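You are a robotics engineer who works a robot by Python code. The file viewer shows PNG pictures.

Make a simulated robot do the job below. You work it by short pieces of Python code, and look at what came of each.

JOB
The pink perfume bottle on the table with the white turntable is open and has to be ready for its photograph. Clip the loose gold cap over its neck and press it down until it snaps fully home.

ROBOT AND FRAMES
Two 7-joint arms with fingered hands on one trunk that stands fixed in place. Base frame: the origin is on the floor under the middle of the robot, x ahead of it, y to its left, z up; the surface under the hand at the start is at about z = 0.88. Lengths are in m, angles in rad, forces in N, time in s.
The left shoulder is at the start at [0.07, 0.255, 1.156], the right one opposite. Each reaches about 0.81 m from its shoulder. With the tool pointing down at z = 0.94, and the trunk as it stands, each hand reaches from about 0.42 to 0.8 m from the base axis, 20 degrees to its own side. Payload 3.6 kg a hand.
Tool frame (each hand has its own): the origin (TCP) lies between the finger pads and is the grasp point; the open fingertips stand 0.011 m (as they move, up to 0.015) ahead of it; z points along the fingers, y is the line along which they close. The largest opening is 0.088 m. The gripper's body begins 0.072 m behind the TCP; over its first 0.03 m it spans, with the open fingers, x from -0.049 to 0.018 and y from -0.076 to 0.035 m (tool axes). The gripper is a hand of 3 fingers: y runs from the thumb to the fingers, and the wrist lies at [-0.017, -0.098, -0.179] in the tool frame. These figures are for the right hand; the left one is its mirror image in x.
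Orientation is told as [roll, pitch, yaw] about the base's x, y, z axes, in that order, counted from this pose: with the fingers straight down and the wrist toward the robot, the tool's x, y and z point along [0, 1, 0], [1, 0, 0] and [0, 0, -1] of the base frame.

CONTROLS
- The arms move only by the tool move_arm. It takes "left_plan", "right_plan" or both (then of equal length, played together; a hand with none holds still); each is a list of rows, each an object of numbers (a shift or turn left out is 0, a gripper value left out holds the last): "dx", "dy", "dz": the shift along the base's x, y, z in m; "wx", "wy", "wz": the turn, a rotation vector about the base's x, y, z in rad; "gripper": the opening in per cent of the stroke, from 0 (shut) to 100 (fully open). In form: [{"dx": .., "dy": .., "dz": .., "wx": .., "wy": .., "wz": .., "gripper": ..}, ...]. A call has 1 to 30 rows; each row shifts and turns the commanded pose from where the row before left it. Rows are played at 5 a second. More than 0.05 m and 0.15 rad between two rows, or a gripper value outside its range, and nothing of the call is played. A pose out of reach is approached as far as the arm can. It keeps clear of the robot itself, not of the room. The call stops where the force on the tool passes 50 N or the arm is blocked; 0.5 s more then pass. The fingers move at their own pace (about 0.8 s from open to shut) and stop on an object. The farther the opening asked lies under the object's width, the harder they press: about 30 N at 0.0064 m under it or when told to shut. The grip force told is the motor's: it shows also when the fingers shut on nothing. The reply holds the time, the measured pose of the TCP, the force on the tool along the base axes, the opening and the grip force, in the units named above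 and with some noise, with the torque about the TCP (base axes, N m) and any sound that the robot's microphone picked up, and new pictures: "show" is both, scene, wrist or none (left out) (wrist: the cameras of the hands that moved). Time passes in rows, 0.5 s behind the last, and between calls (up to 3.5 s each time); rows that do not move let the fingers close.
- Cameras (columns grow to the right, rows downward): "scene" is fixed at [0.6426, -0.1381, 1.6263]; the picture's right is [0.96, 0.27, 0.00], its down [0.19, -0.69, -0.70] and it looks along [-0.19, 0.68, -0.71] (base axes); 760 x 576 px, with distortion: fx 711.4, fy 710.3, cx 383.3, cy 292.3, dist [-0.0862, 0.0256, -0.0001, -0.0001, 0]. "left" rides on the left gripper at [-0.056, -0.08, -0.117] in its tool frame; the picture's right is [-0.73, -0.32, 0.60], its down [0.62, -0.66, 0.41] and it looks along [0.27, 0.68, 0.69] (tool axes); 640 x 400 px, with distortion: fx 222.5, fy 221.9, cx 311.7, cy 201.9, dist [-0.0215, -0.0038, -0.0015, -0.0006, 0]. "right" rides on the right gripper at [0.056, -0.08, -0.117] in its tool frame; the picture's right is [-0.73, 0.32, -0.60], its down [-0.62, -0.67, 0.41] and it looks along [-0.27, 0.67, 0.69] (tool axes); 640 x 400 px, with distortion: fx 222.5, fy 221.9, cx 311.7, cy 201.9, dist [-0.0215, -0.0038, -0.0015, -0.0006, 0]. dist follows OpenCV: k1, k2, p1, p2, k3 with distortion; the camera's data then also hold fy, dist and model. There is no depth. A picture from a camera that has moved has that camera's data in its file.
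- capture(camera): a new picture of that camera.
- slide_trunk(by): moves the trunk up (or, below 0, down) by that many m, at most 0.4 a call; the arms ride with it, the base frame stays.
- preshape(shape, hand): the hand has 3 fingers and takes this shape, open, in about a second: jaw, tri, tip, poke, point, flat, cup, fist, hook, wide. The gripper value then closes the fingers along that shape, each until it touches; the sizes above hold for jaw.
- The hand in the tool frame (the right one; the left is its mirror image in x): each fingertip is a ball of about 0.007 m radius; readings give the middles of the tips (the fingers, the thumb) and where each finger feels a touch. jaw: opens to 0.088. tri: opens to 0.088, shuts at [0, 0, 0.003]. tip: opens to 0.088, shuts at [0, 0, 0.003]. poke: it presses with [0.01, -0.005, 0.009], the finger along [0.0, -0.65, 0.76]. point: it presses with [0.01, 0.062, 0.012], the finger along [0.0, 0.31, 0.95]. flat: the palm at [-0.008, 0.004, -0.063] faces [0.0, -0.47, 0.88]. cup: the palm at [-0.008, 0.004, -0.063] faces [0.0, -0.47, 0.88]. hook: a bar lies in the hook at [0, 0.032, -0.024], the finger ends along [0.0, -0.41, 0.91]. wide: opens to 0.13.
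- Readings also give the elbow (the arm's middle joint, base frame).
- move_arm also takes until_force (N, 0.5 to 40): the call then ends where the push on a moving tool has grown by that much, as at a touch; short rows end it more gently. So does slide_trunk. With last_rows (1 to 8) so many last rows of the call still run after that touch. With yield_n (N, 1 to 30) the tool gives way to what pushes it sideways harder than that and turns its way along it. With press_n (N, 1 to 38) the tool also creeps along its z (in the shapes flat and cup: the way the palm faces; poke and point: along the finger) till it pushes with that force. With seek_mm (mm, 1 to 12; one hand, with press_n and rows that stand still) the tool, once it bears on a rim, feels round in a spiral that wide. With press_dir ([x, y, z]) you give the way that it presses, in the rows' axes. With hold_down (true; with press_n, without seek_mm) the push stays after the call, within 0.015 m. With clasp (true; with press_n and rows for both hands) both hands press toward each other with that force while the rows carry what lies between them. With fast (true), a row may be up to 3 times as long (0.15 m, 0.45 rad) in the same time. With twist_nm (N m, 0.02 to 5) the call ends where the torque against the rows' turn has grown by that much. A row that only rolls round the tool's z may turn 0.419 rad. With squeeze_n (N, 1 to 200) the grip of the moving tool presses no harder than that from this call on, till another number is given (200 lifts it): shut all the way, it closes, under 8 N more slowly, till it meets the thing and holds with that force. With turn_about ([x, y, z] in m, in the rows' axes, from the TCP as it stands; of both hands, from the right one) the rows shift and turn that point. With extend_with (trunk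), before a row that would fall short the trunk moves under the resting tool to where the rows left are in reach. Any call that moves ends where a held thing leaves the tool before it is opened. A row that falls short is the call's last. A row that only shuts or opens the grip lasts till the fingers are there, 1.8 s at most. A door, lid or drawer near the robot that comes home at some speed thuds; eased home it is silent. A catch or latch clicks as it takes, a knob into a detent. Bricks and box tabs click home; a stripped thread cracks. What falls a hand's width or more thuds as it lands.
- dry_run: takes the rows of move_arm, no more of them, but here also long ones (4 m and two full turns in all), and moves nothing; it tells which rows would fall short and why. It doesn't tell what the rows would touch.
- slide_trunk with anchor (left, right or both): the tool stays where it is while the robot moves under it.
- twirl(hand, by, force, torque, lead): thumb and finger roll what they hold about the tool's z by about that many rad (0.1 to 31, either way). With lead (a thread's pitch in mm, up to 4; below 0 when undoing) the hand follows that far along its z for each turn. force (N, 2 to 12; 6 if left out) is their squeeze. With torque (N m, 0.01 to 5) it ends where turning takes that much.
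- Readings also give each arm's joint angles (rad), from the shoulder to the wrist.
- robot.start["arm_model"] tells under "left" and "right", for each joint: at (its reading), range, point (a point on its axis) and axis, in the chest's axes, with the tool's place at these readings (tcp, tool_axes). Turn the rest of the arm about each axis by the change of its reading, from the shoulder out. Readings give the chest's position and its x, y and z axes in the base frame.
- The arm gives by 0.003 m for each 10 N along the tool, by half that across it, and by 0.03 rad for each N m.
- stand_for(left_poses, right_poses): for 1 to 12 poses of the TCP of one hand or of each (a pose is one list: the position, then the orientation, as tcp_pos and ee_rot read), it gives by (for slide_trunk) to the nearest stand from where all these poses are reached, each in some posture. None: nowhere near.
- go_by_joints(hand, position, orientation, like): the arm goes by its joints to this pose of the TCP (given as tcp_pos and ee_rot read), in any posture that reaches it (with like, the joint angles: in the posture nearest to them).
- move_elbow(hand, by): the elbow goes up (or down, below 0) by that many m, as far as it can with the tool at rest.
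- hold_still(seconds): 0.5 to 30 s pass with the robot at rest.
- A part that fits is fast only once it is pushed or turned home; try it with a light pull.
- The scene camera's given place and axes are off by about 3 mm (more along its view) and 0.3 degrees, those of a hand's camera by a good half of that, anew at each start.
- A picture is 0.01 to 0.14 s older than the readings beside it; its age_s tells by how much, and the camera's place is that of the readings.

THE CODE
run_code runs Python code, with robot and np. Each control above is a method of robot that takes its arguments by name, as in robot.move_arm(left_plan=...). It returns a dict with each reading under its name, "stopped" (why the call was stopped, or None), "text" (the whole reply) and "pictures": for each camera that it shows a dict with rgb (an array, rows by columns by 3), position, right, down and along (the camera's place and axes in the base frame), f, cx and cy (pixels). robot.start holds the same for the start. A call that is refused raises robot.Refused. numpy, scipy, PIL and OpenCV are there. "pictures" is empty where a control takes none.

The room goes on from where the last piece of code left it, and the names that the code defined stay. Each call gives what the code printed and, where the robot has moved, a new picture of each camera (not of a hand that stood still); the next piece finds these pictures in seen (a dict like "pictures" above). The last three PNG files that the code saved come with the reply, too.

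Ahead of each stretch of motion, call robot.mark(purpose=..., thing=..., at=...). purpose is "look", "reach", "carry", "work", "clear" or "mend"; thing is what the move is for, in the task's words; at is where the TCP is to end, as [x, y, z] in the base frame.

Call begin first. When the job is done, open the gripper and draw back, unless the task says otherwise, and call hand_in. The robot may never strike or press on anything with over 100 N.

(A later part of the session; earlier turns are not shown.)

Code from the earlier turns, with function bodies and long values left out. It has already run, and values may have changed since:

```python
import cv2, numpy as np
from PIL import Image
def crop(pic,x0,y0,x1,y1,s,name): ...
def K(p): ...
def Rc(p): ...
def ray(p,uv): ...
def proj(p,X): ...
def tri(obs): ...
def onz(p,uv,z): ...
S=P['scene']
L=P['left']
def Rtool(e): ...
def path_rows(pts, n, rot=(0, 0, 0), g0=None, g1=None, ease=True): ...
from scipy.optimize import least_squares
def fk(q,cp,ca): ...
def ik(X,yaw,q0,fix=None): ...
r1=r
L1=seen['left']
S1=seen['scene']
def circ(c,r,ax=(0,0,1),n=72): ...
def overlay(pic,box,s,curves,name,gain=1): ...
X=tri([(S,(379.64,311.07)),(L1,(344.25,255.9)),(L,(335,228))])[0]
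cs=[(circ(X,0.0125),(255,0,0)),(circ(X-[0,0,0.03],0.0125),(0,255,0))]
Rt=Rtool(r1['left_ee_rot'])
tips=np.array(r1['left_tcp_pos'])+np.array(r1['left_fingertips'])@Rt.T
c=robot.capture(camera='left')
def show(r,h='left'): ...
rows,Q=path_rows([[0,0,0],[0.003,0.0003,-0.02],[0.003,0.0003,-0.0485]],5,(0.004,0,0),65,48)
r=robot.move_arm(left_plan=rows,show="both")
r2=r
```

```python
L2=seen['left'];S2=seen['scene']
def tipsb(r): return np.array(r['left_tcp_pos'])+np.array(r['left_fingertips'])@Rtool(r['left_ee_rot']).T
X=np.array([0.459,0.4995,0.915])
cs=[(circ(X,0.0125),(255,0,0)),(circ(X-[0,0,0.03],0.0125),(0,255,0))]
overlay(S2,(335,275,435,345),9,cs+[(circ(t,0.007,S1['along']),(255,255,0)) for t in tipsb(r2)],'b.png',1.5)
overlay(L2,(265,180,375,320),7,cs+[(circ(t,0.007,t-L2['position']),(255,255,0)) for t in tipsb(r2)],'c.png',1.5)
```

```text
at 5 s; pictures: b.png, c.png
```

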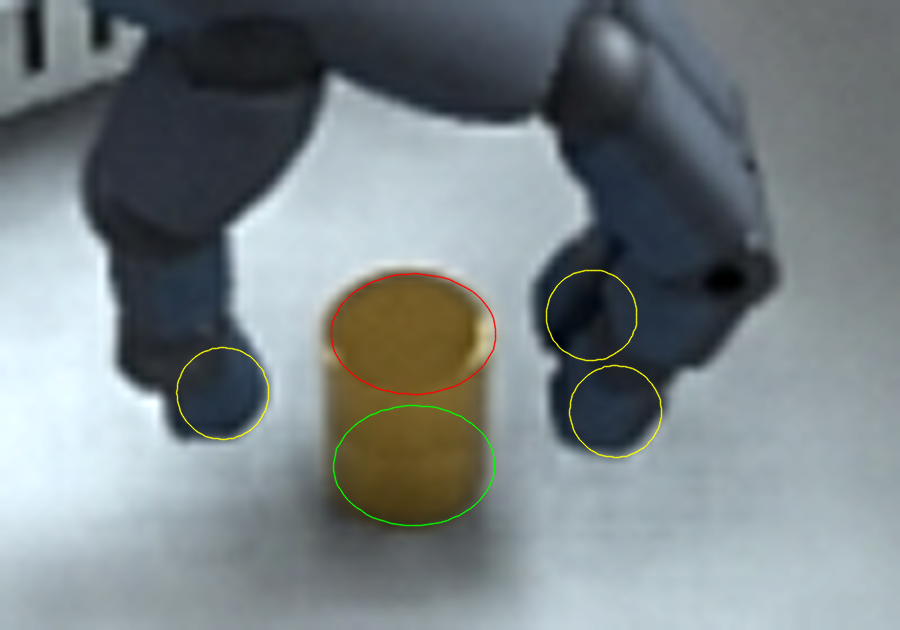

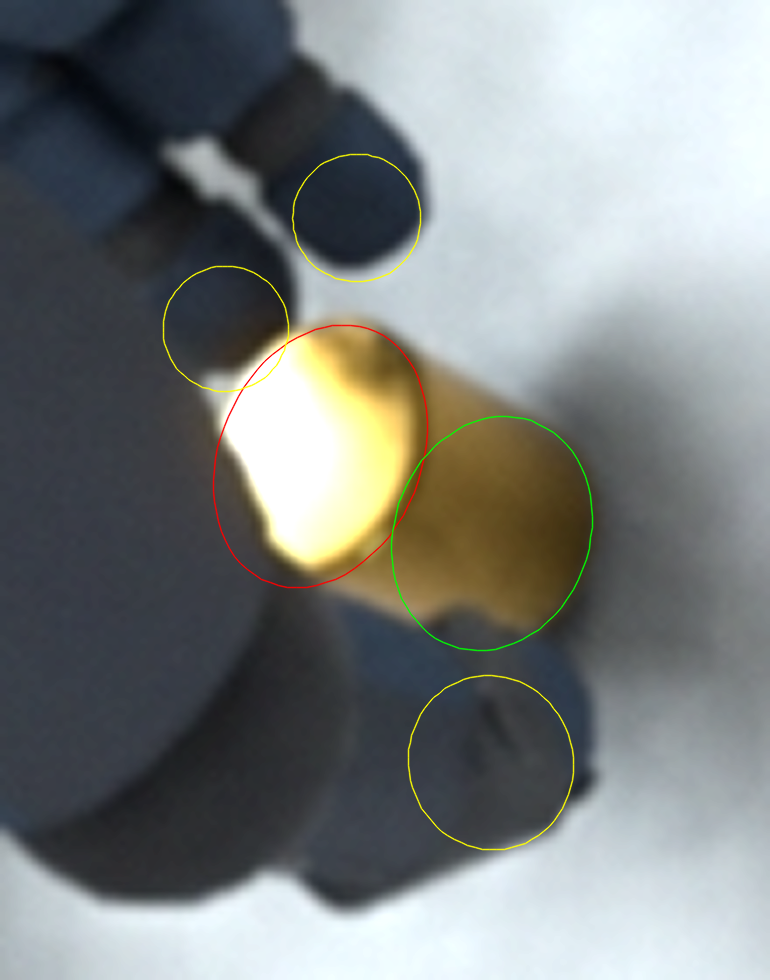

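```python
r=robot.move_arm(left_plan=[dict(gripper=36),dict(gripper=26),dict(gripper=0)],show="both");show(r);r3=r
L3=r['pictures']['left'];S3=r['pictures']['scene']
overlay(S3,(335,275,435,345),9,cs+[(circ(t,0.007,S1['along']),(255,255,0)) for t in tipsb(r3)],'b.png',1.5)
overlay(L3,(265,180,375,320),7,cs+[(circ(t,0.007,t-L3['position']),(255,255,0)) for t in tipsb(r3)],'c.png',1.5)
```

```text
time: 6.6
left_tcp_pos: [0.4591, 0.4999, 0.9076]
left_ee_rot: [0.005, -0.001, 0.399]
left_wrist_force: [0.4, 0.2, -0.6]
left_mean force: [-0.04, -0.1, -0.09]
left_wrist_torque: [0.01, -0.02, 0.0]
left_gripper_width: 0.0196
left_finger_force: 29.5
left_shape: jaw
left_fingertips: [[-0.0099, 0.0166, 0.0027], [0.0104, 0.0175, 0.0036], [-0.0049, -0.0147, 0.002]]
left_touch: [[-0.0068, 0.0123, 0.0027], [0.0072, 0.0132, 0.0033], [-0.0027, -0.0096, 0.0023]]
left_joint angles: [-0.403, 1.517, 0.344, 2.018, 0.892, -1.025, 1.028]
left_elbow: [0.0886, 0.5687, 1.1366]
left joints allow a turn about the tool's z of: [3.316, -2.793]
chest position: [0.0535, 0.001, 1.1577]
at 7 s; pictures: scene, left, b.png, c.png
```

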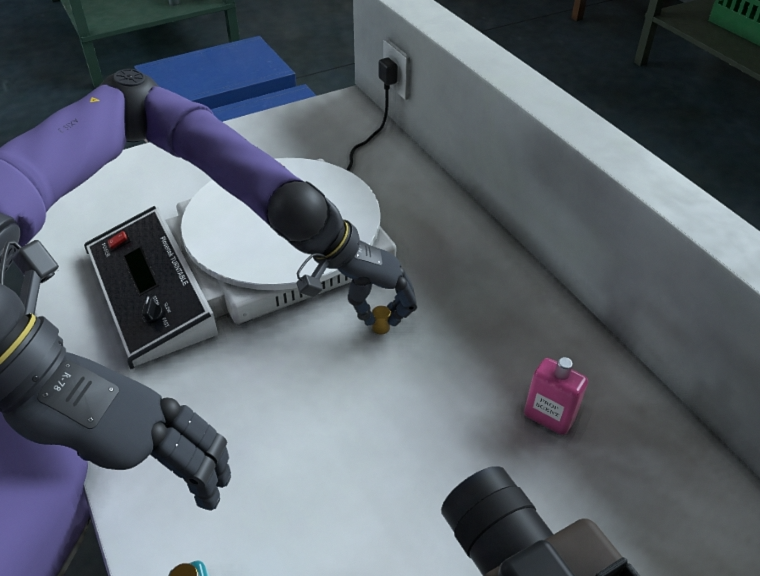

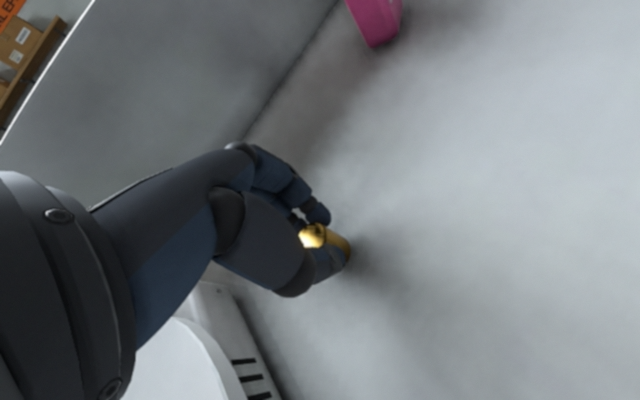

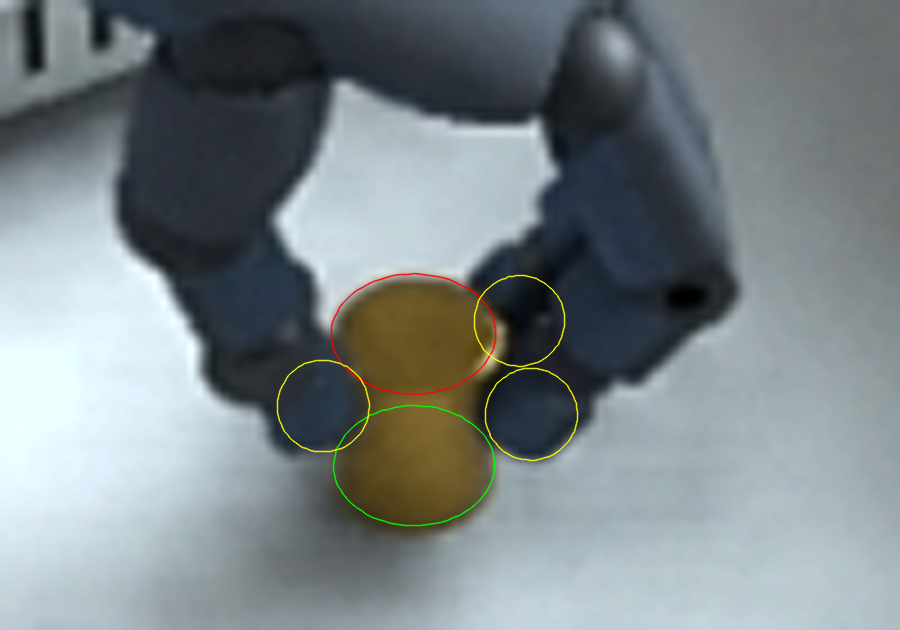

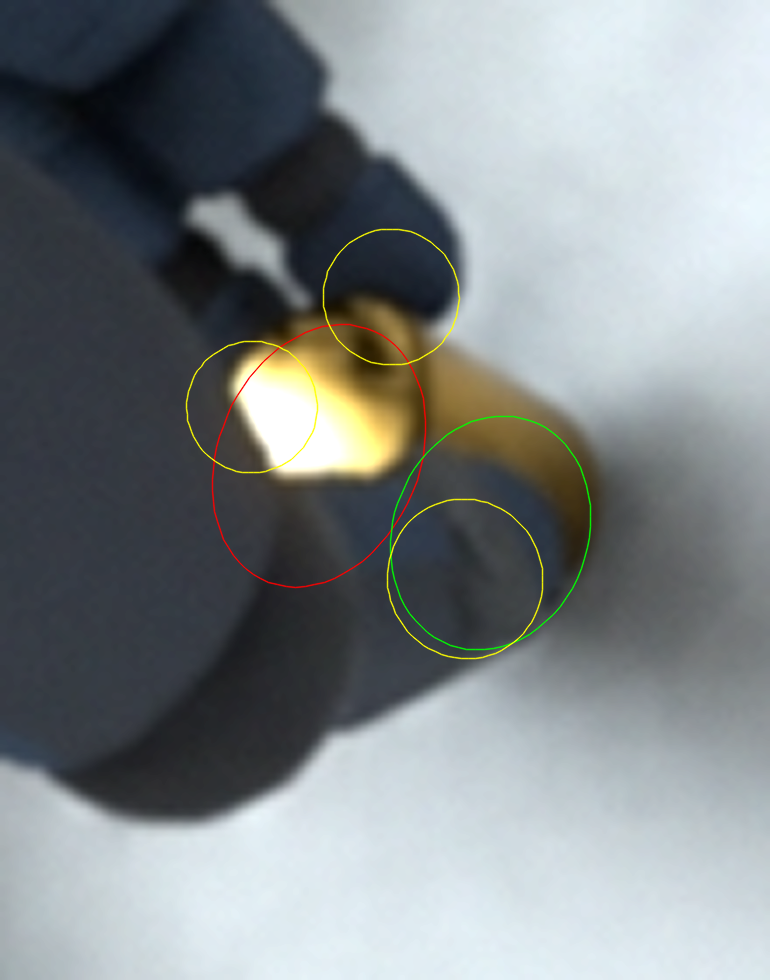

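```python
p=np.array(r3['left_tcp_pos']);T=np.array([0.672,0.423,1.04])
rows,Q=path_rows([p,p+[0,0,0.11],T+[-0.10,0.035,0.03],T],13,(-0.004,0,0))
print(Q.round(3));print(robot.dry_run(left_plan=rows)['text'])
robot.mark(purpose="carry",thing="gold cap to the pink perfume bottle's neck",at=[0.703,0.411,1.015])
r=robot.move_arm(left_plan=rows,show="both");show(r);r4=r
```

```text
[[0.459 0.5   0.908]
 [0.459 0.5   0.917]
 [0.461 0.499 0.932]
 [0.466 0.497 0.953]
 [0.477 0.493 0.977]
 [0.495 0.487 1.   ]
 [0.519 0.478 1.02 ]
 [0.547 0.468 1.035]
 [0.576 0.457 1.044]
 [0.604 0.447 1.048]
 [0.629 0.438 1.048]
 [0.649 0.431 1.045]
 [0.664 0.426 1.042]
 [0.672 0.423 1.04 ]]
every row is in reach
left fingertips at the last pose, as now bent (base frame): [[0.692, 0.42, 1.037], [0.684, 0.438, 1.037], [0.66, 0.412, 1.038]]
time: 9.8
left_tcp_pos: [0.6724, 0.4218, 1.0397]
left_ee_rot: [-0.001, 0.002, 0.399]
left_wrist_force: [-0.7, -0.2, -0.9]
left_wrist_torque: [0.02, -0.01, 0.0]
left_gripper_width: 0.0187
left_finger_force: 29.4
left_shape: jaw
left_fingertips: [[-0.0099, 0.0166, 0.0027], [0.0096, 0.0174, 0.0027], [-0.0003, -0.0154, 0.0019]]
left_touch: [-, [0.0091, 0.0153, 0.0028], [0.0012, -0.0112, 0.0015]]
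left_joint angles: [-0.881, 2.419, 0.747, 1.215, 1.618, -0.871, 0.887]
left_elbow: [0.288, 0.4478, 1.2723]
left joints allow a turn about the tool's z of: [1.047, -0.698]
chest position: [0.0523, 0.001, 1.1593]
at 10 s; pictures: scene, left
```

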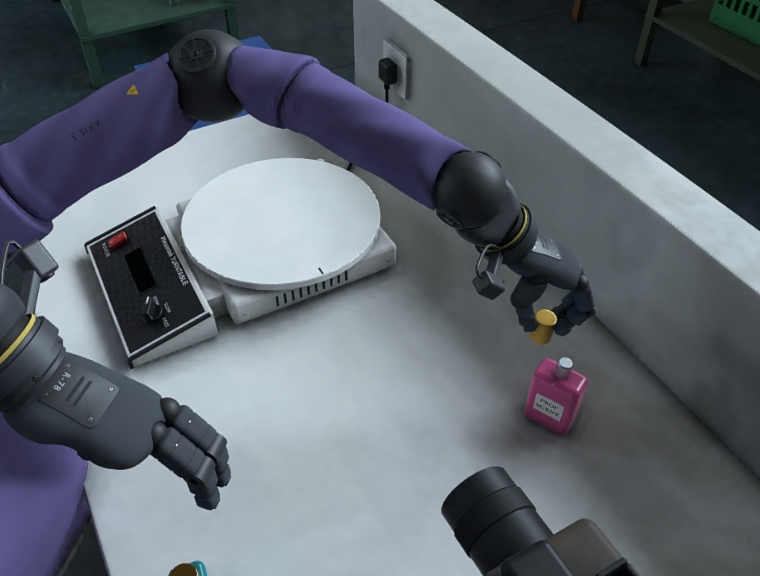

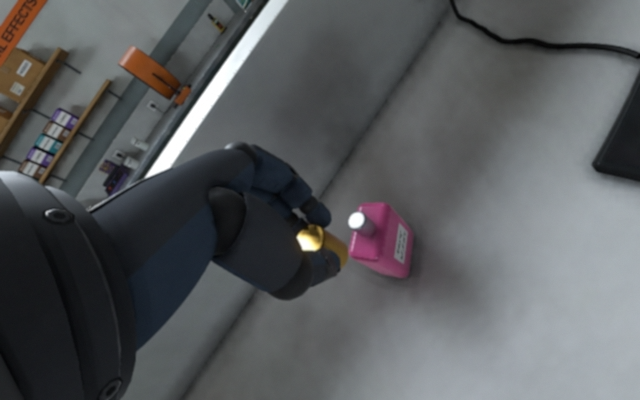

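```python
L4=r4['pictures']['left'];S4=r4['pictures']['scene']
def tb(r,x): return np.array(r['left_tcp_pos'])+np.array(x)@Rtool(r['left_ee_rot']).T
ct=tb(r4,[0.0009,0.0024,-0.0074]);cb=tb(r4,[0.0009,0.0024,0.0226])
N=np.array([0.705,0.412,0.992])
cs=[(circ(ct,0.0125),(255,0,0)),(circ(cb,0.0125),(0,255,0)),(circ(N,0.008),(0,255,255))]
overlay(S4,(505,285,605,390),9,cs+[(circ(t,0.007,S1['along']),(255,255,0)) for t in tipsb(r4)],'b.png',1.5)
overlay(L4,(280,185,400,295),8,cs+[(circ(t,0.007,t-L4['position']),(255,255,0)) for t in tipsb(r4)],'c.png',1.3)
overlay(S4,(510,295,580,355),14,[],'a.png',1.3)
```

```text
at 10 s; pictures: b.png, c.png, a.png
```

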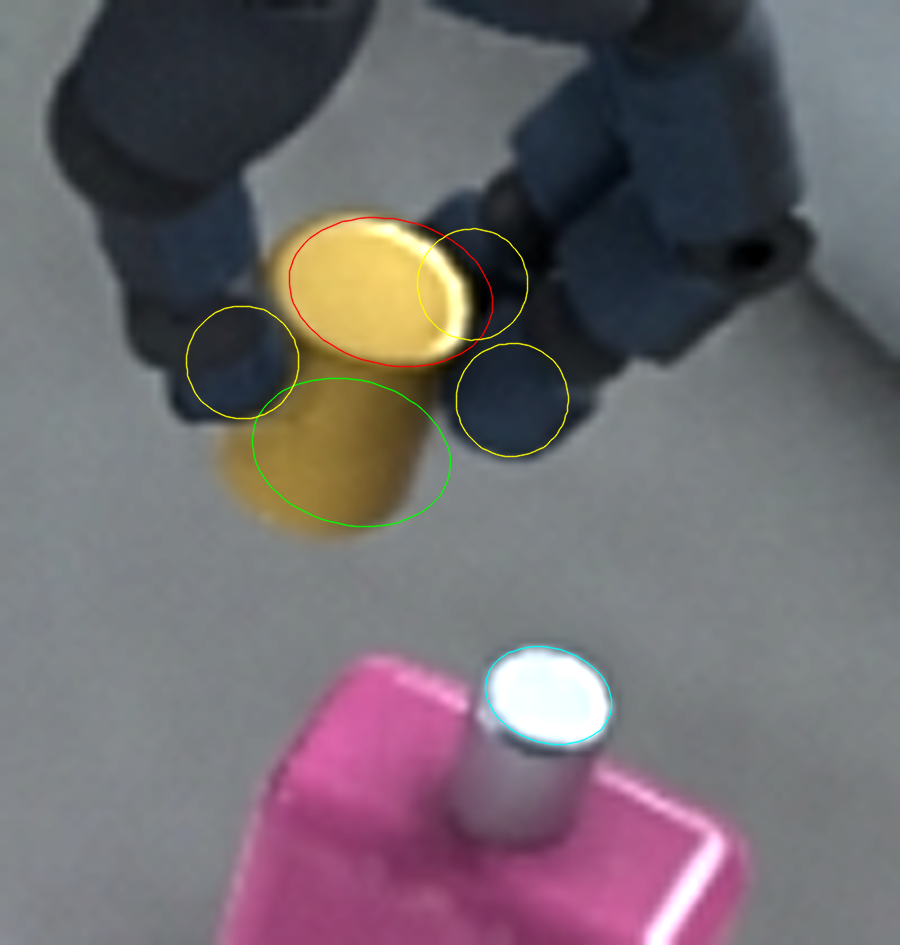

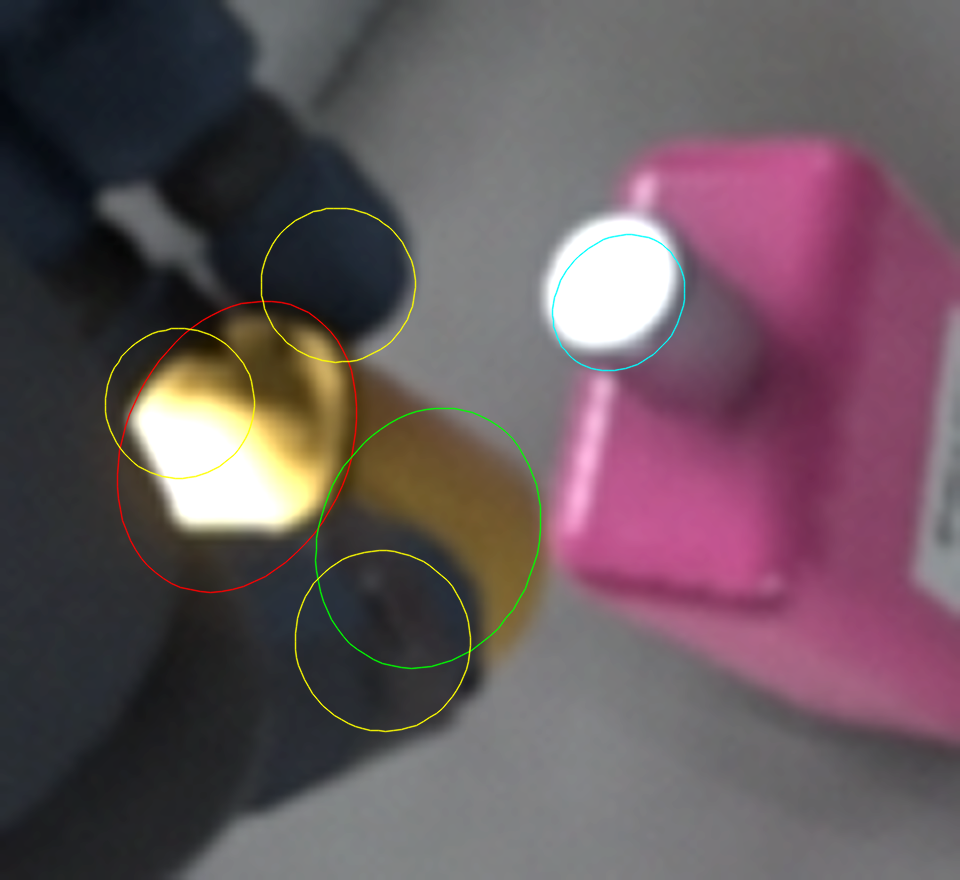

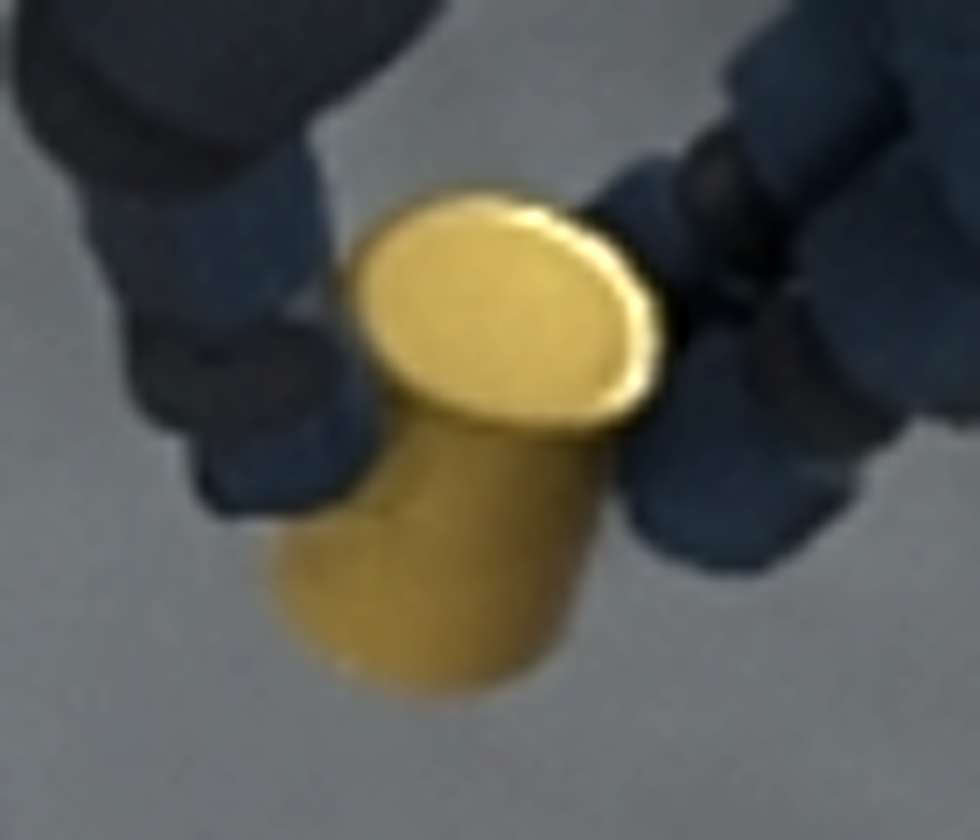

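```python
def avg(cam,n=8):
    ps=[robot.capture(camera=cam)['pictures'][cam] for _ in range(n)]
    p=dict(ps[-1]);p['f32']=np.mean([q['rgb'].astype(np.float32) for q in ps],axis=0);p['rgb']=np.round(p['f32']).astype(np.uint8)
    for k in ('position','right','down','along'): p[k]=np.mean([q[k] for q in ps],axis=0)
    print(cam,np.std([q['position'] for q in ps],axis=0))
    return p
SA=avg('scene');LA=avg('left');RA=avg('right')
print(LA['position'],L4['position'])
overlay(SA,(510,295,590,390),11,[],'a.png',1.3)
overlay(LA,(285,195,385,280),11,[],'b.png',1.0)
Image.fromarray(cv2.resize(RA['rgb'][0:110,60:220],None,fx=7,fy=7,interpolation=cv2.INTER_CUBIC)).save('c.png')
```

```text
scene [0.00000000e+00 0.00000000e+00 2.22044605e-16]
left [1.11022302e-16 5.55111512e-17 2.22044605e-16]
right [0.00000000e+00 0.00000000e+00 2.22044605e-16]
[0.6192 0.3391 1.1583] [0.6192 0.3391 1.1583]
at 10 s; pictures: a.png, b.png, c.png
```

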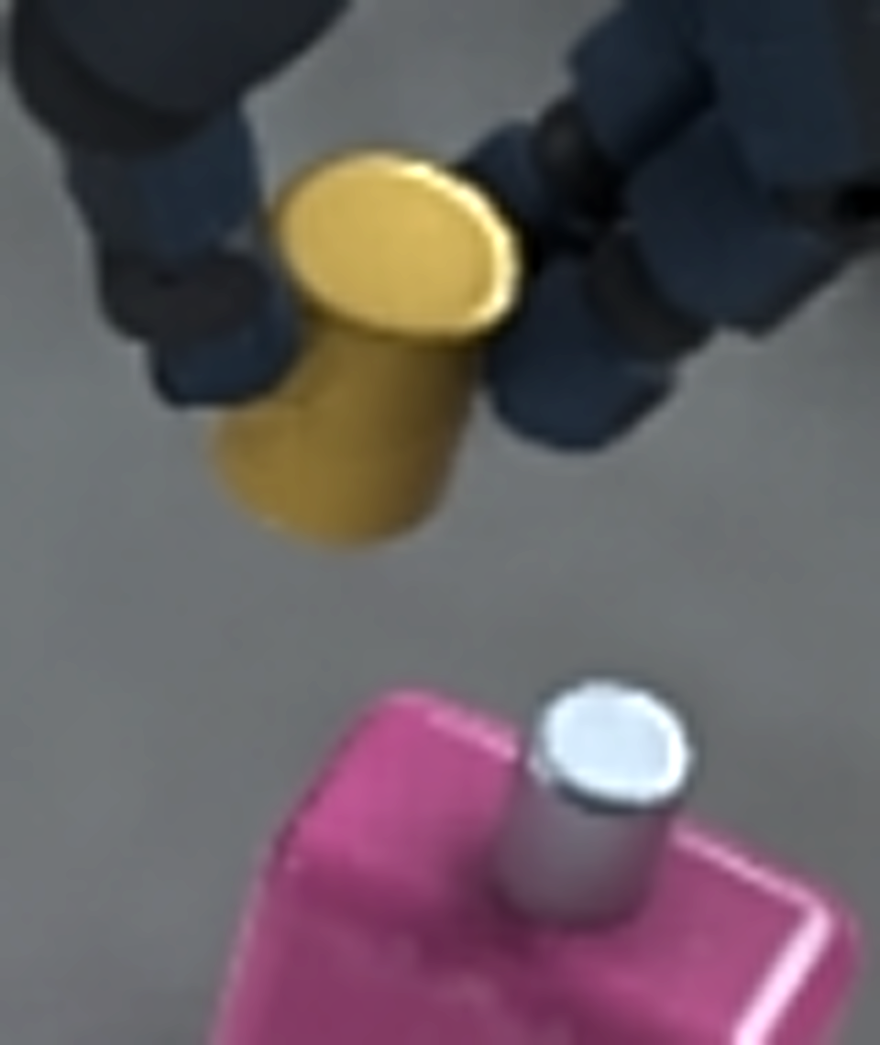

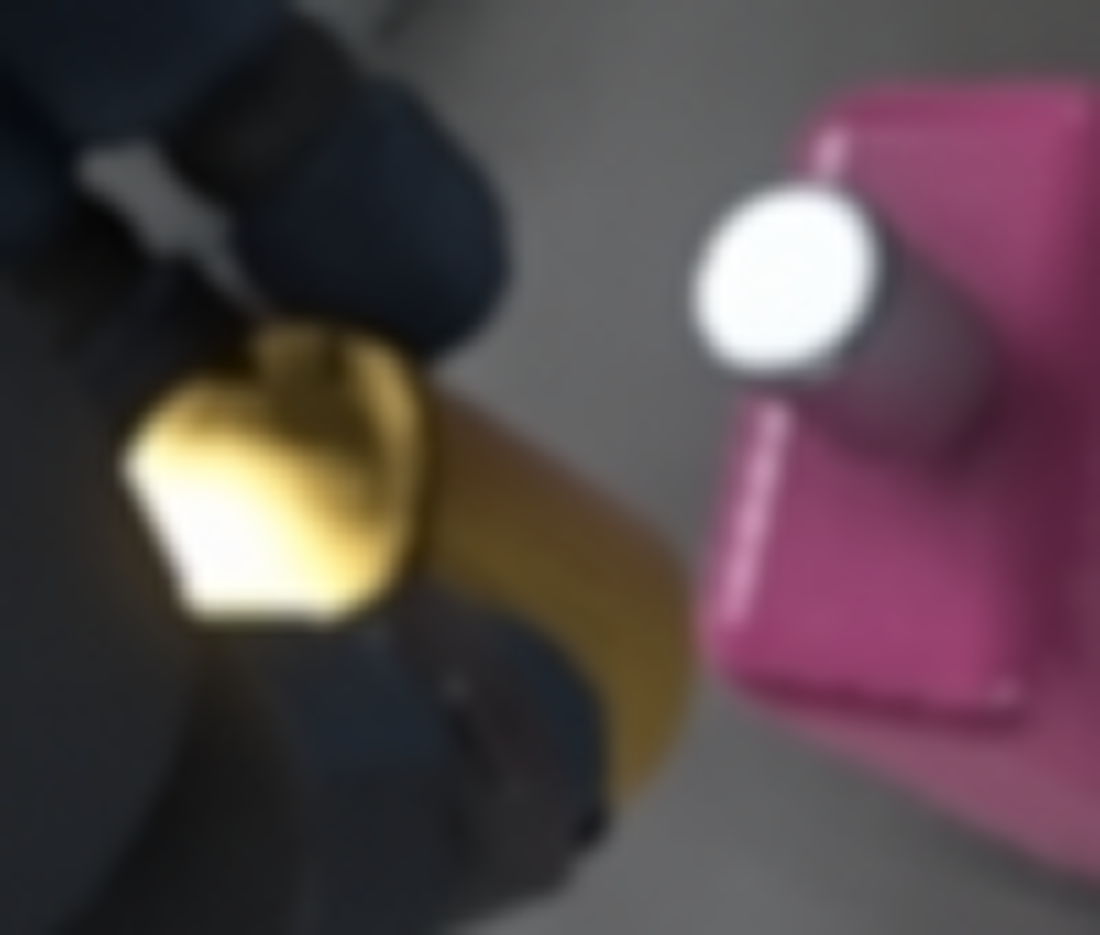

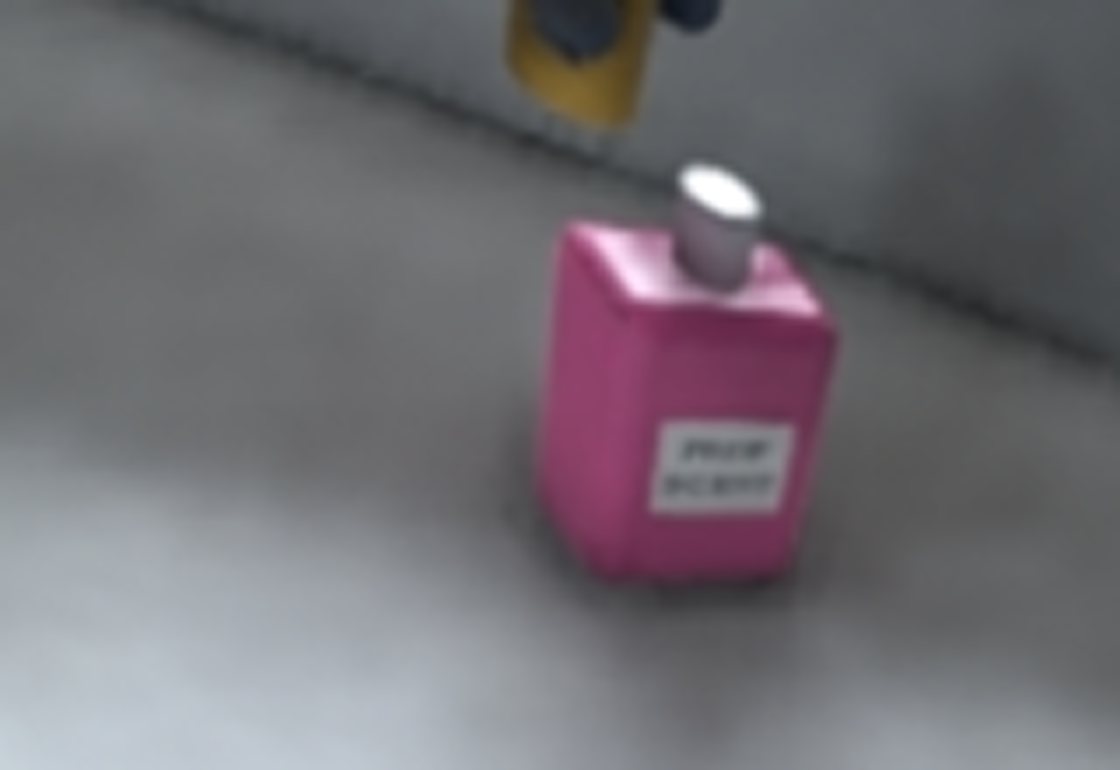

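```python
from scipy.ndimage import map_coordinates,gaussian_filter1d
from scipy.spatial import ConvexHull
def axis_of(a,b): v=np.array([a,b,1.0]);return v/np.linalg.norm(v)
def hull(pic,cb,ax,r,h):
    uv=proj(pic,np.r_[circ(cb,r,ax,120),circ(cb+ax*h,r,ax,120)]);H=ConvexHull(uv);return uv[H.vertices],H.equations
def sdist(eq,pts): return (pts@eq[:,:2].T+eq[:,2]).max(1)
def samples(poly,step=1.0):
    Pp=np.r_[poly,poly[:1]];s=np.r_[0,np.cumsum(np.linalg.norm(np.diff(Pp,axis=0),axis=1))]
    u=np.arange(0,s[-1],step);f=lambda u:np.c_[np.interp(u%s[-1],s,Pp[:,0]),np.interp(u%s[-1],s,Pp[:,1])]
    p=f(u);t=f(u+.5)-f(u-.5);t/=np.linalg.norm(t,axis=1)[:,None];n=np.c_[t[:,1],-t[:,0]]
    if ((p-p.mean(0))*n).sum()<0:n=-n
    return p,n
def edges(img,p,n,w=3):
    t=np.arange(-w-1,w+1.01,0.1);out=[]
    for a,b in zip(p,n):
        q=a+t[:,None]*b;v=map_coordinates(img,[q[:,1],q[:,0]],order=3)
        g=-gaussian_filter1d(v,5,order=1);g[np.abs(t)>w]=-1e9;i=g.argmax();out.append(np.r_[q[i],g[i]*10])
    return np.array(out)
def F(p): return p.get('f32',p['rgb'].astype(np.float32))
def yel(p): f=F(p);return (f[...,0]+f[...,1])/2-f[...,2]
def lum(p): return F(p).mean(2)
def drawpts(pic,box,s,pts,polys,name,gain=1.2):
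    x0,y0,x1,y1=box
    im=cv2.resize(pic['rgb'][y0:y1,x0:x1],None,fx=s,fy=s,interpolation=cv2.INTER_CUBIC)
    im=np.clip(im.astype(float)*gain,0,255).astype(np.uint8).copy()
    for pl in polys: cv2.polylines(im,[np.round((pl-[x0,y0]+.5)*s-.5).astype(np.int32)],True,(0,255,0),1,cv2.LINE_AA)
    for q in pts: cv2.circle(im,tuple(int(a) for a in (q[:2]-[x0,y0]+.5)*s),2,(255,0,0),-1)
    Image.fromarray(im).save(name)
cb0=tb(r4,[0.002,-0.002,0.0235]);ax0=axis_of(0.05,0.02)
sel={'s':lambda p:(p[:,1]>333)|((p[:,0]>545)&(p[:,1]>330.5)),
     'l':lambda p:(p[:,0]>327)&(p[:,1]<265)&((p[:,0]>342)|(p[:,1]<250)),
     'r':lambda p:(p[:,1]>3)}
pics={'s':SA,'l':LA,'r':RA};E={}
for k,pc in pics.items():
    poly,_=hull(pc,cb0,ax0,0.0125,0.03);p,n=samples(poly);m=sel[k](p);E[k]=edges(yel(pc),p[m],n[m])
# top face in the scene
p,n=samples(proj(SA,circ(cb0+ax0*0.03,0.012,ax0)));E['st']=edges(lum(SA),p,n)
drawpts(SA,(510,295,590,390),11,np.r_[E['s'],E['st']],[hull(SA,cb0,ax0,0.0125,0.03)[0]],'a.png')
drawpts(LA,(285,195,385,280),11,E['l'],[hull(LA,cb0,ax0,0.0125,0.03)[0]],'b.png')
drawpts(RA,(120,0,185,50),15,E['r'],[hull(RA,cb0,ax0,0.0125,0.03)[0]],'c.png')
```

```text
at 10 s; pictures: a.png, b.png, c.png
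```

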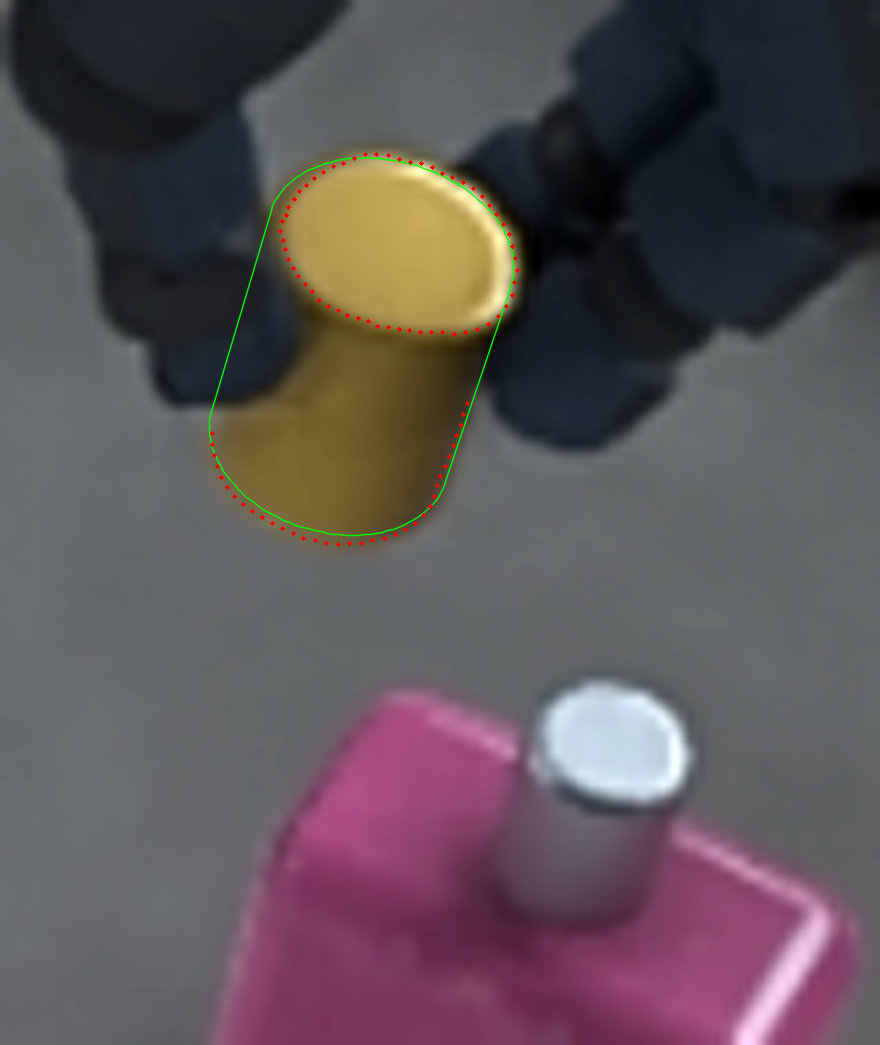

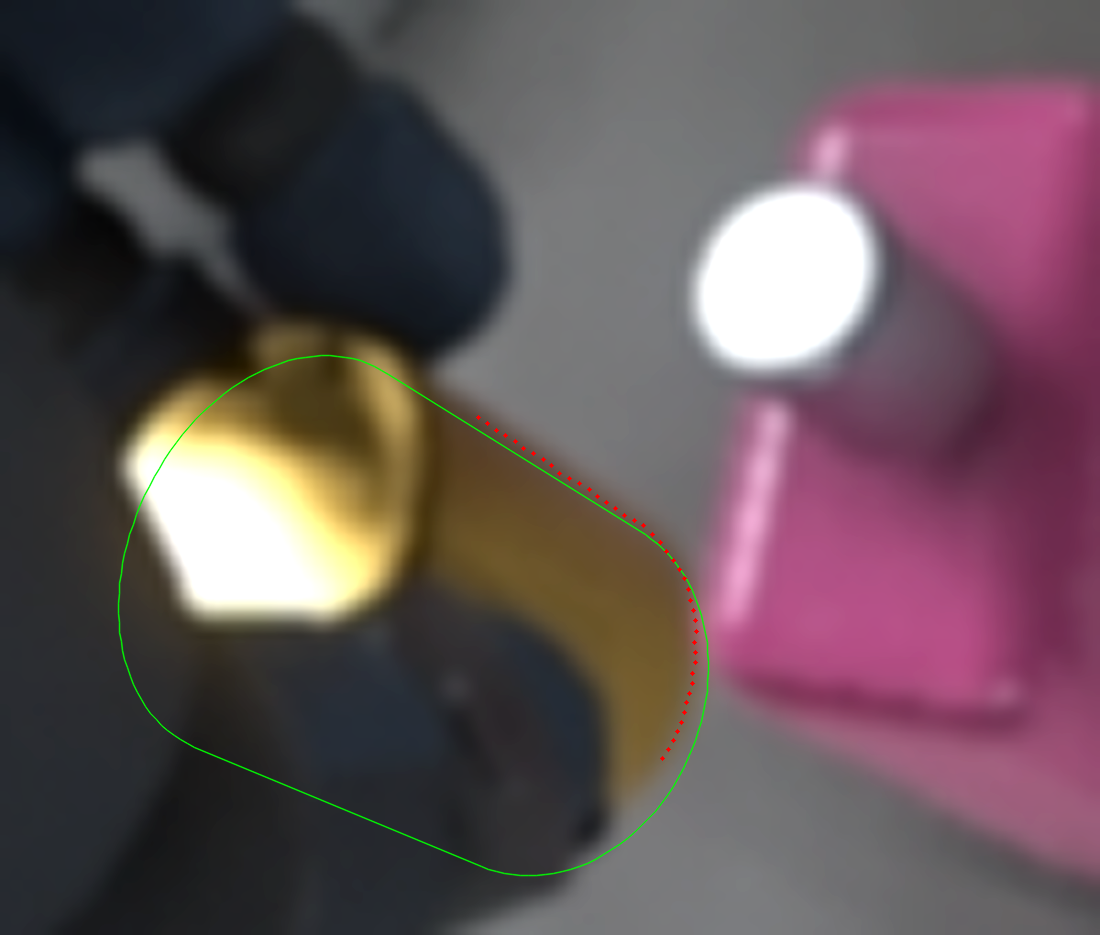

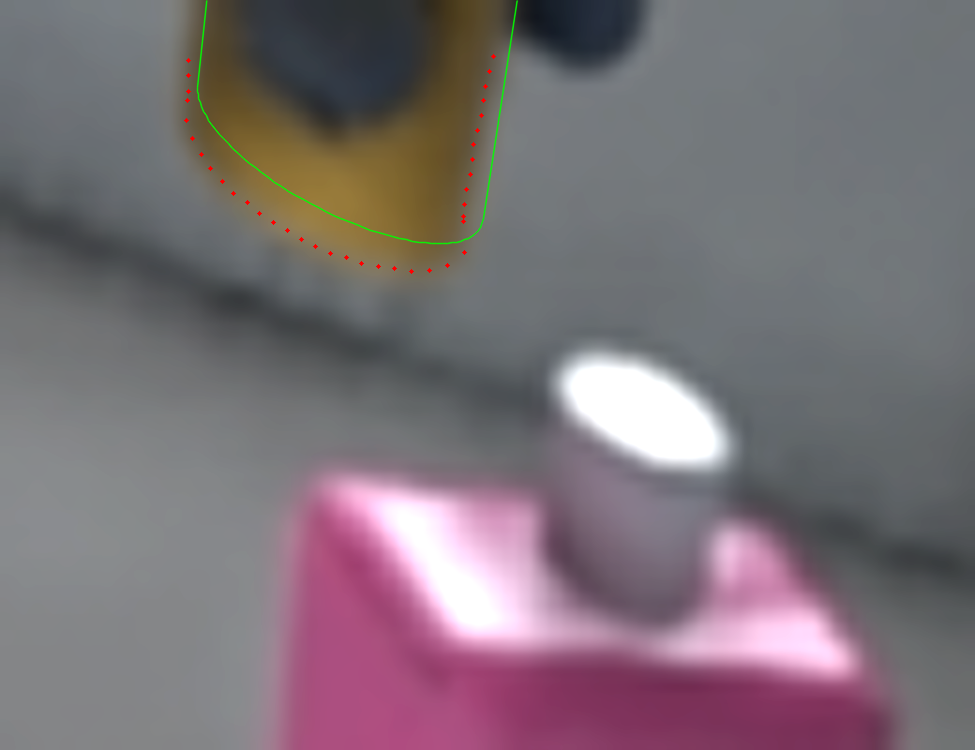

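```python
def ellc(pic,guess,rad,w=3):
    p,n=samples(proj(pic,circ(guess,rad)),0.7);e=edges(lum(pic),p,n,w)
    (cx_,cy_),(a,b),ang=cv2.fitEllipse(e[:,:2].astype(np.float32));return e,(cx_,cy_),(a,b)
EN={}
for k,pc in pics.items():
    g=N.copy()
    for it in range(2):
        e,c_,ab=ellc(pc,g,0.0075);g=onz(pc,c_,0.992)
    EN[k]=e;print(k,c_,ab,g.round(4))
def circ_sd(pic,c,r,ax,pts):
    uv=proj(pic,circ(c,r,ax,120));return sdist(ConvexHull(uv).equations,pts)
# cap size while it stood on the table
Et={}
for k,pc,X0 in (('s',S,np.array([0.4582,0.4995,0.8855])),('l',L1,np.array([0.4587,0.4985,0.8855]))):
    p,n=samples(hull(pc,X0,np.array([0,0,1.]),0.0125,0.03)[0]);Et[k]=edges(yel(pc),p,n)
def f(x):
    return np.r_[sdist(hull(S,x[:3],np.array([0,0,1.]),x[3],x[4])[1],Et['s'][:,:2]+x[5:7]),sdist(hull(L1,x[:3],np.array([0,0,1.]),x[3],x[4])[1],Et['l'][:,:2]+x[7:9]),x[5:]*0.3]
s=least_squares(f,np.r_[0.458,0.499,0.885,0.0125,0.03,0,0,0,0],x_scale=[1e-3]*5+[1]*4,loss='soft_l1',f_scale=0.3,diff_step=None);print('table cap',s.x.round(4),np.std(s.fun))
def fitall(pics,E,EN,cb0,h=None,keys='slr',verbose=True):
    def f(x):
        cb=x[:3];ax=axis_of(x[3],x[4]);r=x[5];hh=x[6];Nn=x[7:10];rn=x[10];rt=x[11];off=dict(s=x[12:14],l=x[14:16],r=x[16:18]);out=[]
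        for k in keys:
            out.append(sdist(hull(pics[k],cb,ax,r,hh)[1],E[k][:,:2]+off[k]))
            if k in EN: out.append(circ_sd(pics[k],Nn,rn,(0,0,1),EN[k][:,:2]+off[k]))
        out.append(circ_sd(pics['s'],cb+ax*hh,rt,ax,E['st'][:,:2]+off['s']))
        out.append(x[12:]*0.2);out.append([(hh-(h or 0.0305))*3000])
        return np.concatenate(out)
    x0=np.r_[cb0,0.05,0.02,0.0125,0.03,N,0.0075,0.012,np.zeros(6)]
    s=least_squares(f,x0,x_scale=[1e-3]*3+[.02,.02]+[1e-3]*7+[1]*6,loss='soft_l1',f_scale=0.3)
    x=s.x
    if verbose: print(keys,'cb',x[:3].round(4),'tilt',x[3:5].round(3),'r,h',x[5:7].round(4),'N',x[7:10].round(4),'rn,rt',x[10:12].round(4),'off',x[12:].round(1),'N-cb',(x[7:10]-x[:3]).round(4),'rms',np.std(s.fun).round(2))
    return x
for h in (0.030,0.031,0.032):
    for keys in ('slr','sl','sr'): x=fitall(pics,E,EN,cb0,h,keys)
```

```text
s (565.43798828125, 362.0843505859375) (10.169315338134766, 13.694178581237793) [0.705  0.4115 0.992 ]
l (355.83880615234375, 219.853271484375) (14.491222381591797, 17.494428634643555) [0.7075 0.4125 0.992 ]
r (162.38380432128906, 26.963367462158203) (5.3578948974609375, 11.641683578491211) [0.7023 0.4108 0.992 ]
table cap [ 0.4607  0.4991  0.8828  0.012   0.0315  1.9543  1.2129 -0.1217 -1.9699] 0.25569740119466955
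slr cb [0.6725 0.4245 1.0115] tilt [0.08  0.032] r,h [0.0121 0.032 ] N [0.7081 0.4124 0.9902] rn,rt [0.0078 0.0122] off [ 2.4  1.1  1.2  0.2  1.5 -0.3] N-cb [ 0.0356 -0.0122 -0.0213] rms 0.39
sl cb [0.6708 0.4206 1.0201] tilt [0.083 0.042] r,h [0.0119 0.0314] N [0.7061 0.4097 0.9977] rn,rt [0.0075 0.0122] off [ 1.6 -1.7  0.3 -1.7  0.   0. ] N-cb [ 0.0354 -0.0109 -0.0224] rms 0.34
sr cb [0.6675 0.421  1.0132] tilt [0.084 0.037] r,h [0.012 0.032] N [0.703  0.4092 0.9918] rn,rt [0.0077 0.0122] off [-2.1  1.3  0.   0.   0.9  0.7] N-cb [ 0.0355 -0.0118 -0.0214] rms 0.46
slr cb [0.6725 0.4245 1.0115] tilt [0.08  0.032] r,h [0.0121 0.032 ] N [0.7081 0.4124 0.9902] rn,rt [0.0078 0.0122] off [ 2.4  1.1  1.2  0.2  1.5 -0.3] N-cb [ 0.0356 -0.0122 -0.0213] rms 0.27
sl cb [0.6708 0.4206 1.02  ] tilt [0.083 0.041] r,h [0.0119 0.0314] N [0.7061 0.4098 0.9976] rn,rt [0.0075 0.0122] off [ 1.6 -1.7  0.2 -1.7  0.   0. ] N-cb [ 0.0354 -0.0109 -0.0224] rms 0.23
sr cb [0.6675 0.421  1.0132] tilt [0.084 0.037] r,h [0.012 0.032] N [0.703  0.4092 0.9918] rn,rt [0.0077 0.0122] off [-2.1  1.3  0.   0.   0.9  0.7] N-cb [ 0.0355 -0.0118 -0.0214] rms 0.31
slr cb [0.6725 0.4247 1.0114] tilt [0.079 0.029] r,h [0.0121 0.0322] N [0.7081 0.4125 0.9901] rn,rt [0.0078 0.0122] off [ 2.3  1.   1.   0.3  1.3 -0.3] N-cb [ 0.0356 -0.0121 -0.0213] rms 0.22
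sl cb [0.6709 0.4215 1.0186] tilt [0.078 0.028] r,h [0.0118 0.032 ] N [0.7062 0.4106 0.9963] rn,rt [0.0076 0.0121] off [ 1.6 -1.5  0.1 -1.   0.   0. ] N-cb [ 0.0353 -0.0109 -0.0223] rms 0.21
sr cb [0.6679 0.422  1.0124] tilt [0.083 0.033] r,h [0.012  0.0322] N [0.7034 0.4102 0.9909] rn,rt [0.0077 0.0122] off [-1.8  1.2  0.  -0.   0.5  0.7] N-cb [ 0.0355 -0.0118 -0.0215] rms 0.25
at 10 s; pictures: none, as the robot has not moved
```

```python
xA=fitall(pics,E,EN,cb0,0.032,'slr')
piv=[-0.002,0.0007,-0.025]
d=np.array([0.0355,-0.0117,-0.0165])
rows,Q=path_rows([[0,0,0],[d[0],d[1],0],d],5,(0.031,-0.08,0))
try: print(robot.dry_run(left_plan=rows+[dict(dz=-0.03)],turn_about=piv)['text'])
except Exception as ex: print('dry',ex); print(robot.dry_run(left_plan=rows+[dict(dz=-0.03)])['text'])
robot.mark(purpose="carry",thing="gold cap to the pink perfume bottle's neck",at=[0.706,0.409,1.023])
r=robot.move_arm(left_plan=rows,turn_about=piv,show="both");show(r);r5=r
```

```text
slr cb [0.6725 0.4247 1.0114] tilt [0.079 0.029] r,h [0.0121 0.0322] N [0.7081 0.4125 0.9901] rn,rt [0.0078 0.0122] off [ 2.3  1.   1.   0.3  1.3 -0.3] N-cb [ 0.0356 -0.0121 -0.0213] rms 0.22
every row is in reach
left fingertips at the last pose, as now bent (base frame): [[0.726, 0.407, 0.992], [0.719, 0.426, 0.992], [0.692, 0.404, 0.99]]
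time: 11.1
left_tcp_pos: [0.7053, 0.41, 1.0234]
left_ee_rot: [-0.006, -0.082, 0.398]
left_wrist_force: [-0.3, -0.4, 0.1]
left_wrist_torque: [0.0, 0.03, -0.01]
left_gripper_width: 0.0188
left_finger_force: 29.9
left_shape: jaw
left_fingertips: [[-0.0099, 0.0166, 0.0027], [0.0096, 0.0174, 0.0027], [0.001, -0.0147, 0.0019]]
left_touch: [-, [0.009, 0.014, 0.0026], [0.0025, -0.0116, 0.0024]]
left_joint angles: [-0.962, 2.499, 0.737, 1.133, 1.552, -0.766, 0.976]
left_elbow: [0.3077, 0.4241, 1.26]
left joints allow a turn about the tool's z of: [0.873, -0.524]
chest position: [0.0525, 0.0008, 1.1593]
at 11 s; pictures: scene, left
```

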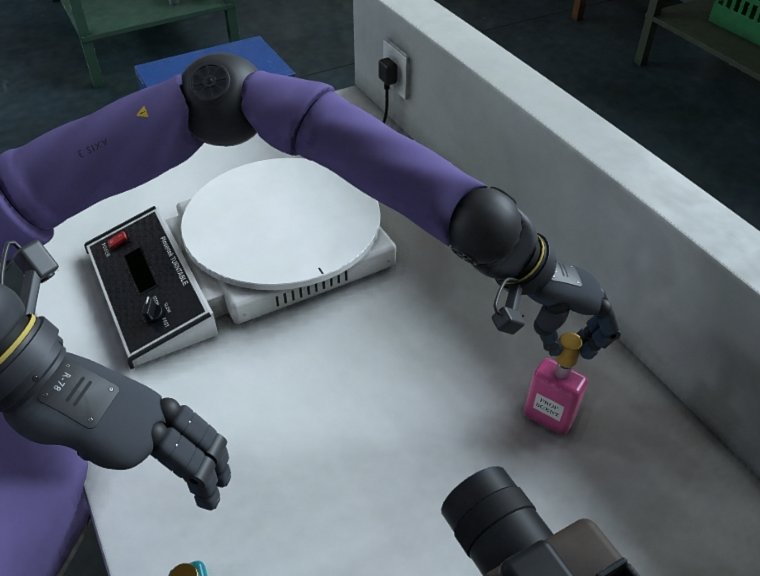

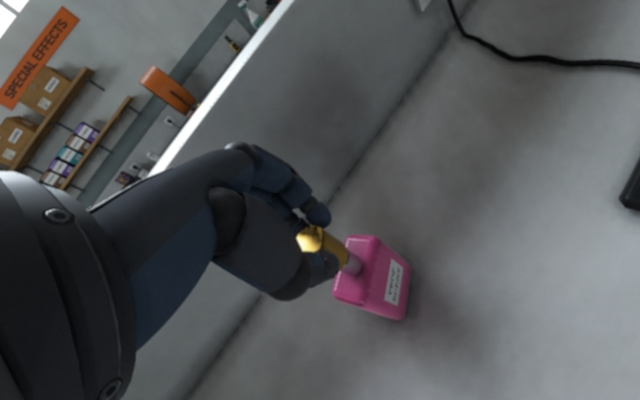

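```python
SB=avg('scene');LB=avg('left');RB=avg('right')
Nn=xA[7:10];off=dict(s=xA[12:14],l=xA[14:16],r=xA[16:18])
picsB={'s':SB,'l':LB,'r':RB}
def fitcap(pics,sel,cb0,ax0=(0,0),keys='slr',top=True):
    x=np.r_[cb0,ax0]
    for it in range(2):
        E={};ax=axis_of(*x[3:5])
        for k in keys:
            pc=pics[k];p,n=samples(hull(pc,x[:3],ax,0.0121,0.0322)[0]-off[k]);m=sel[k](p);E[k]=edges(yel(pc),p[m],n[m],2)
        p,n=samples(proj(pics['s'],circ(x[:3]+ax*0.0322,0.0122,ax))-off['s']);E['st']=edges(lum(pics['s']) if top=='lum' else yel(pics['s']),p,n,2)
        def f(x):
            ax=axis_of(*x[3:5]);o=[sdist(hull(pics[k],x[:3],ax,0.0121,0.0322)[1],E[k][:,:2]+off[k]) for k in keys]
            if top=='lum':o.append(circ_sd(pics['s'],x[:3]+ax*0.0322,0.0122,ax,E['st'][:,:2]+off['s']))
            return np.concatenate(o)
        s=least_squares(f,x,x_scale=[1e-3]*3+[.02]*2,loss='soft_l1',f_scale=0.3);x=s.x
    print(keys,'cb-N',(x[:3]-Nn).round(4),'tilt',x[3:].round(3),'rms',np.std(s.fun).round(2));return x,E
g=Nn+[0,0,0.005];Z=np.array([0,0,1.])
def polys(k,pc,cb,ax): return [hull(pc,cb,ax,0.0121,0.0322)[0]-off[k],hull(pc,Nn-[0,0,0.02],Z,0.0082,0.02)[0]-off[k]]
drawpts(SB,(535,320,605,395),13,[],polys('s',SB,g,Z),'a.png')
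drawpts(LB,(285,205,385,300),10,[],polys('l',LB,g,Z),'b.png')
drawpts(RB,(130,0,195,55),15,[],polys('r',RB,g,Z),'c.png')
```

```text
scene [0.00000000e+00 0.00000000e+00 2.22044605e-16]
left [0. 0. 0.]
right [0.00000000e+00 0.00000000e+00 2.22044605e-16]
at 11 s; pictures: a.png, b.png, c.png
```

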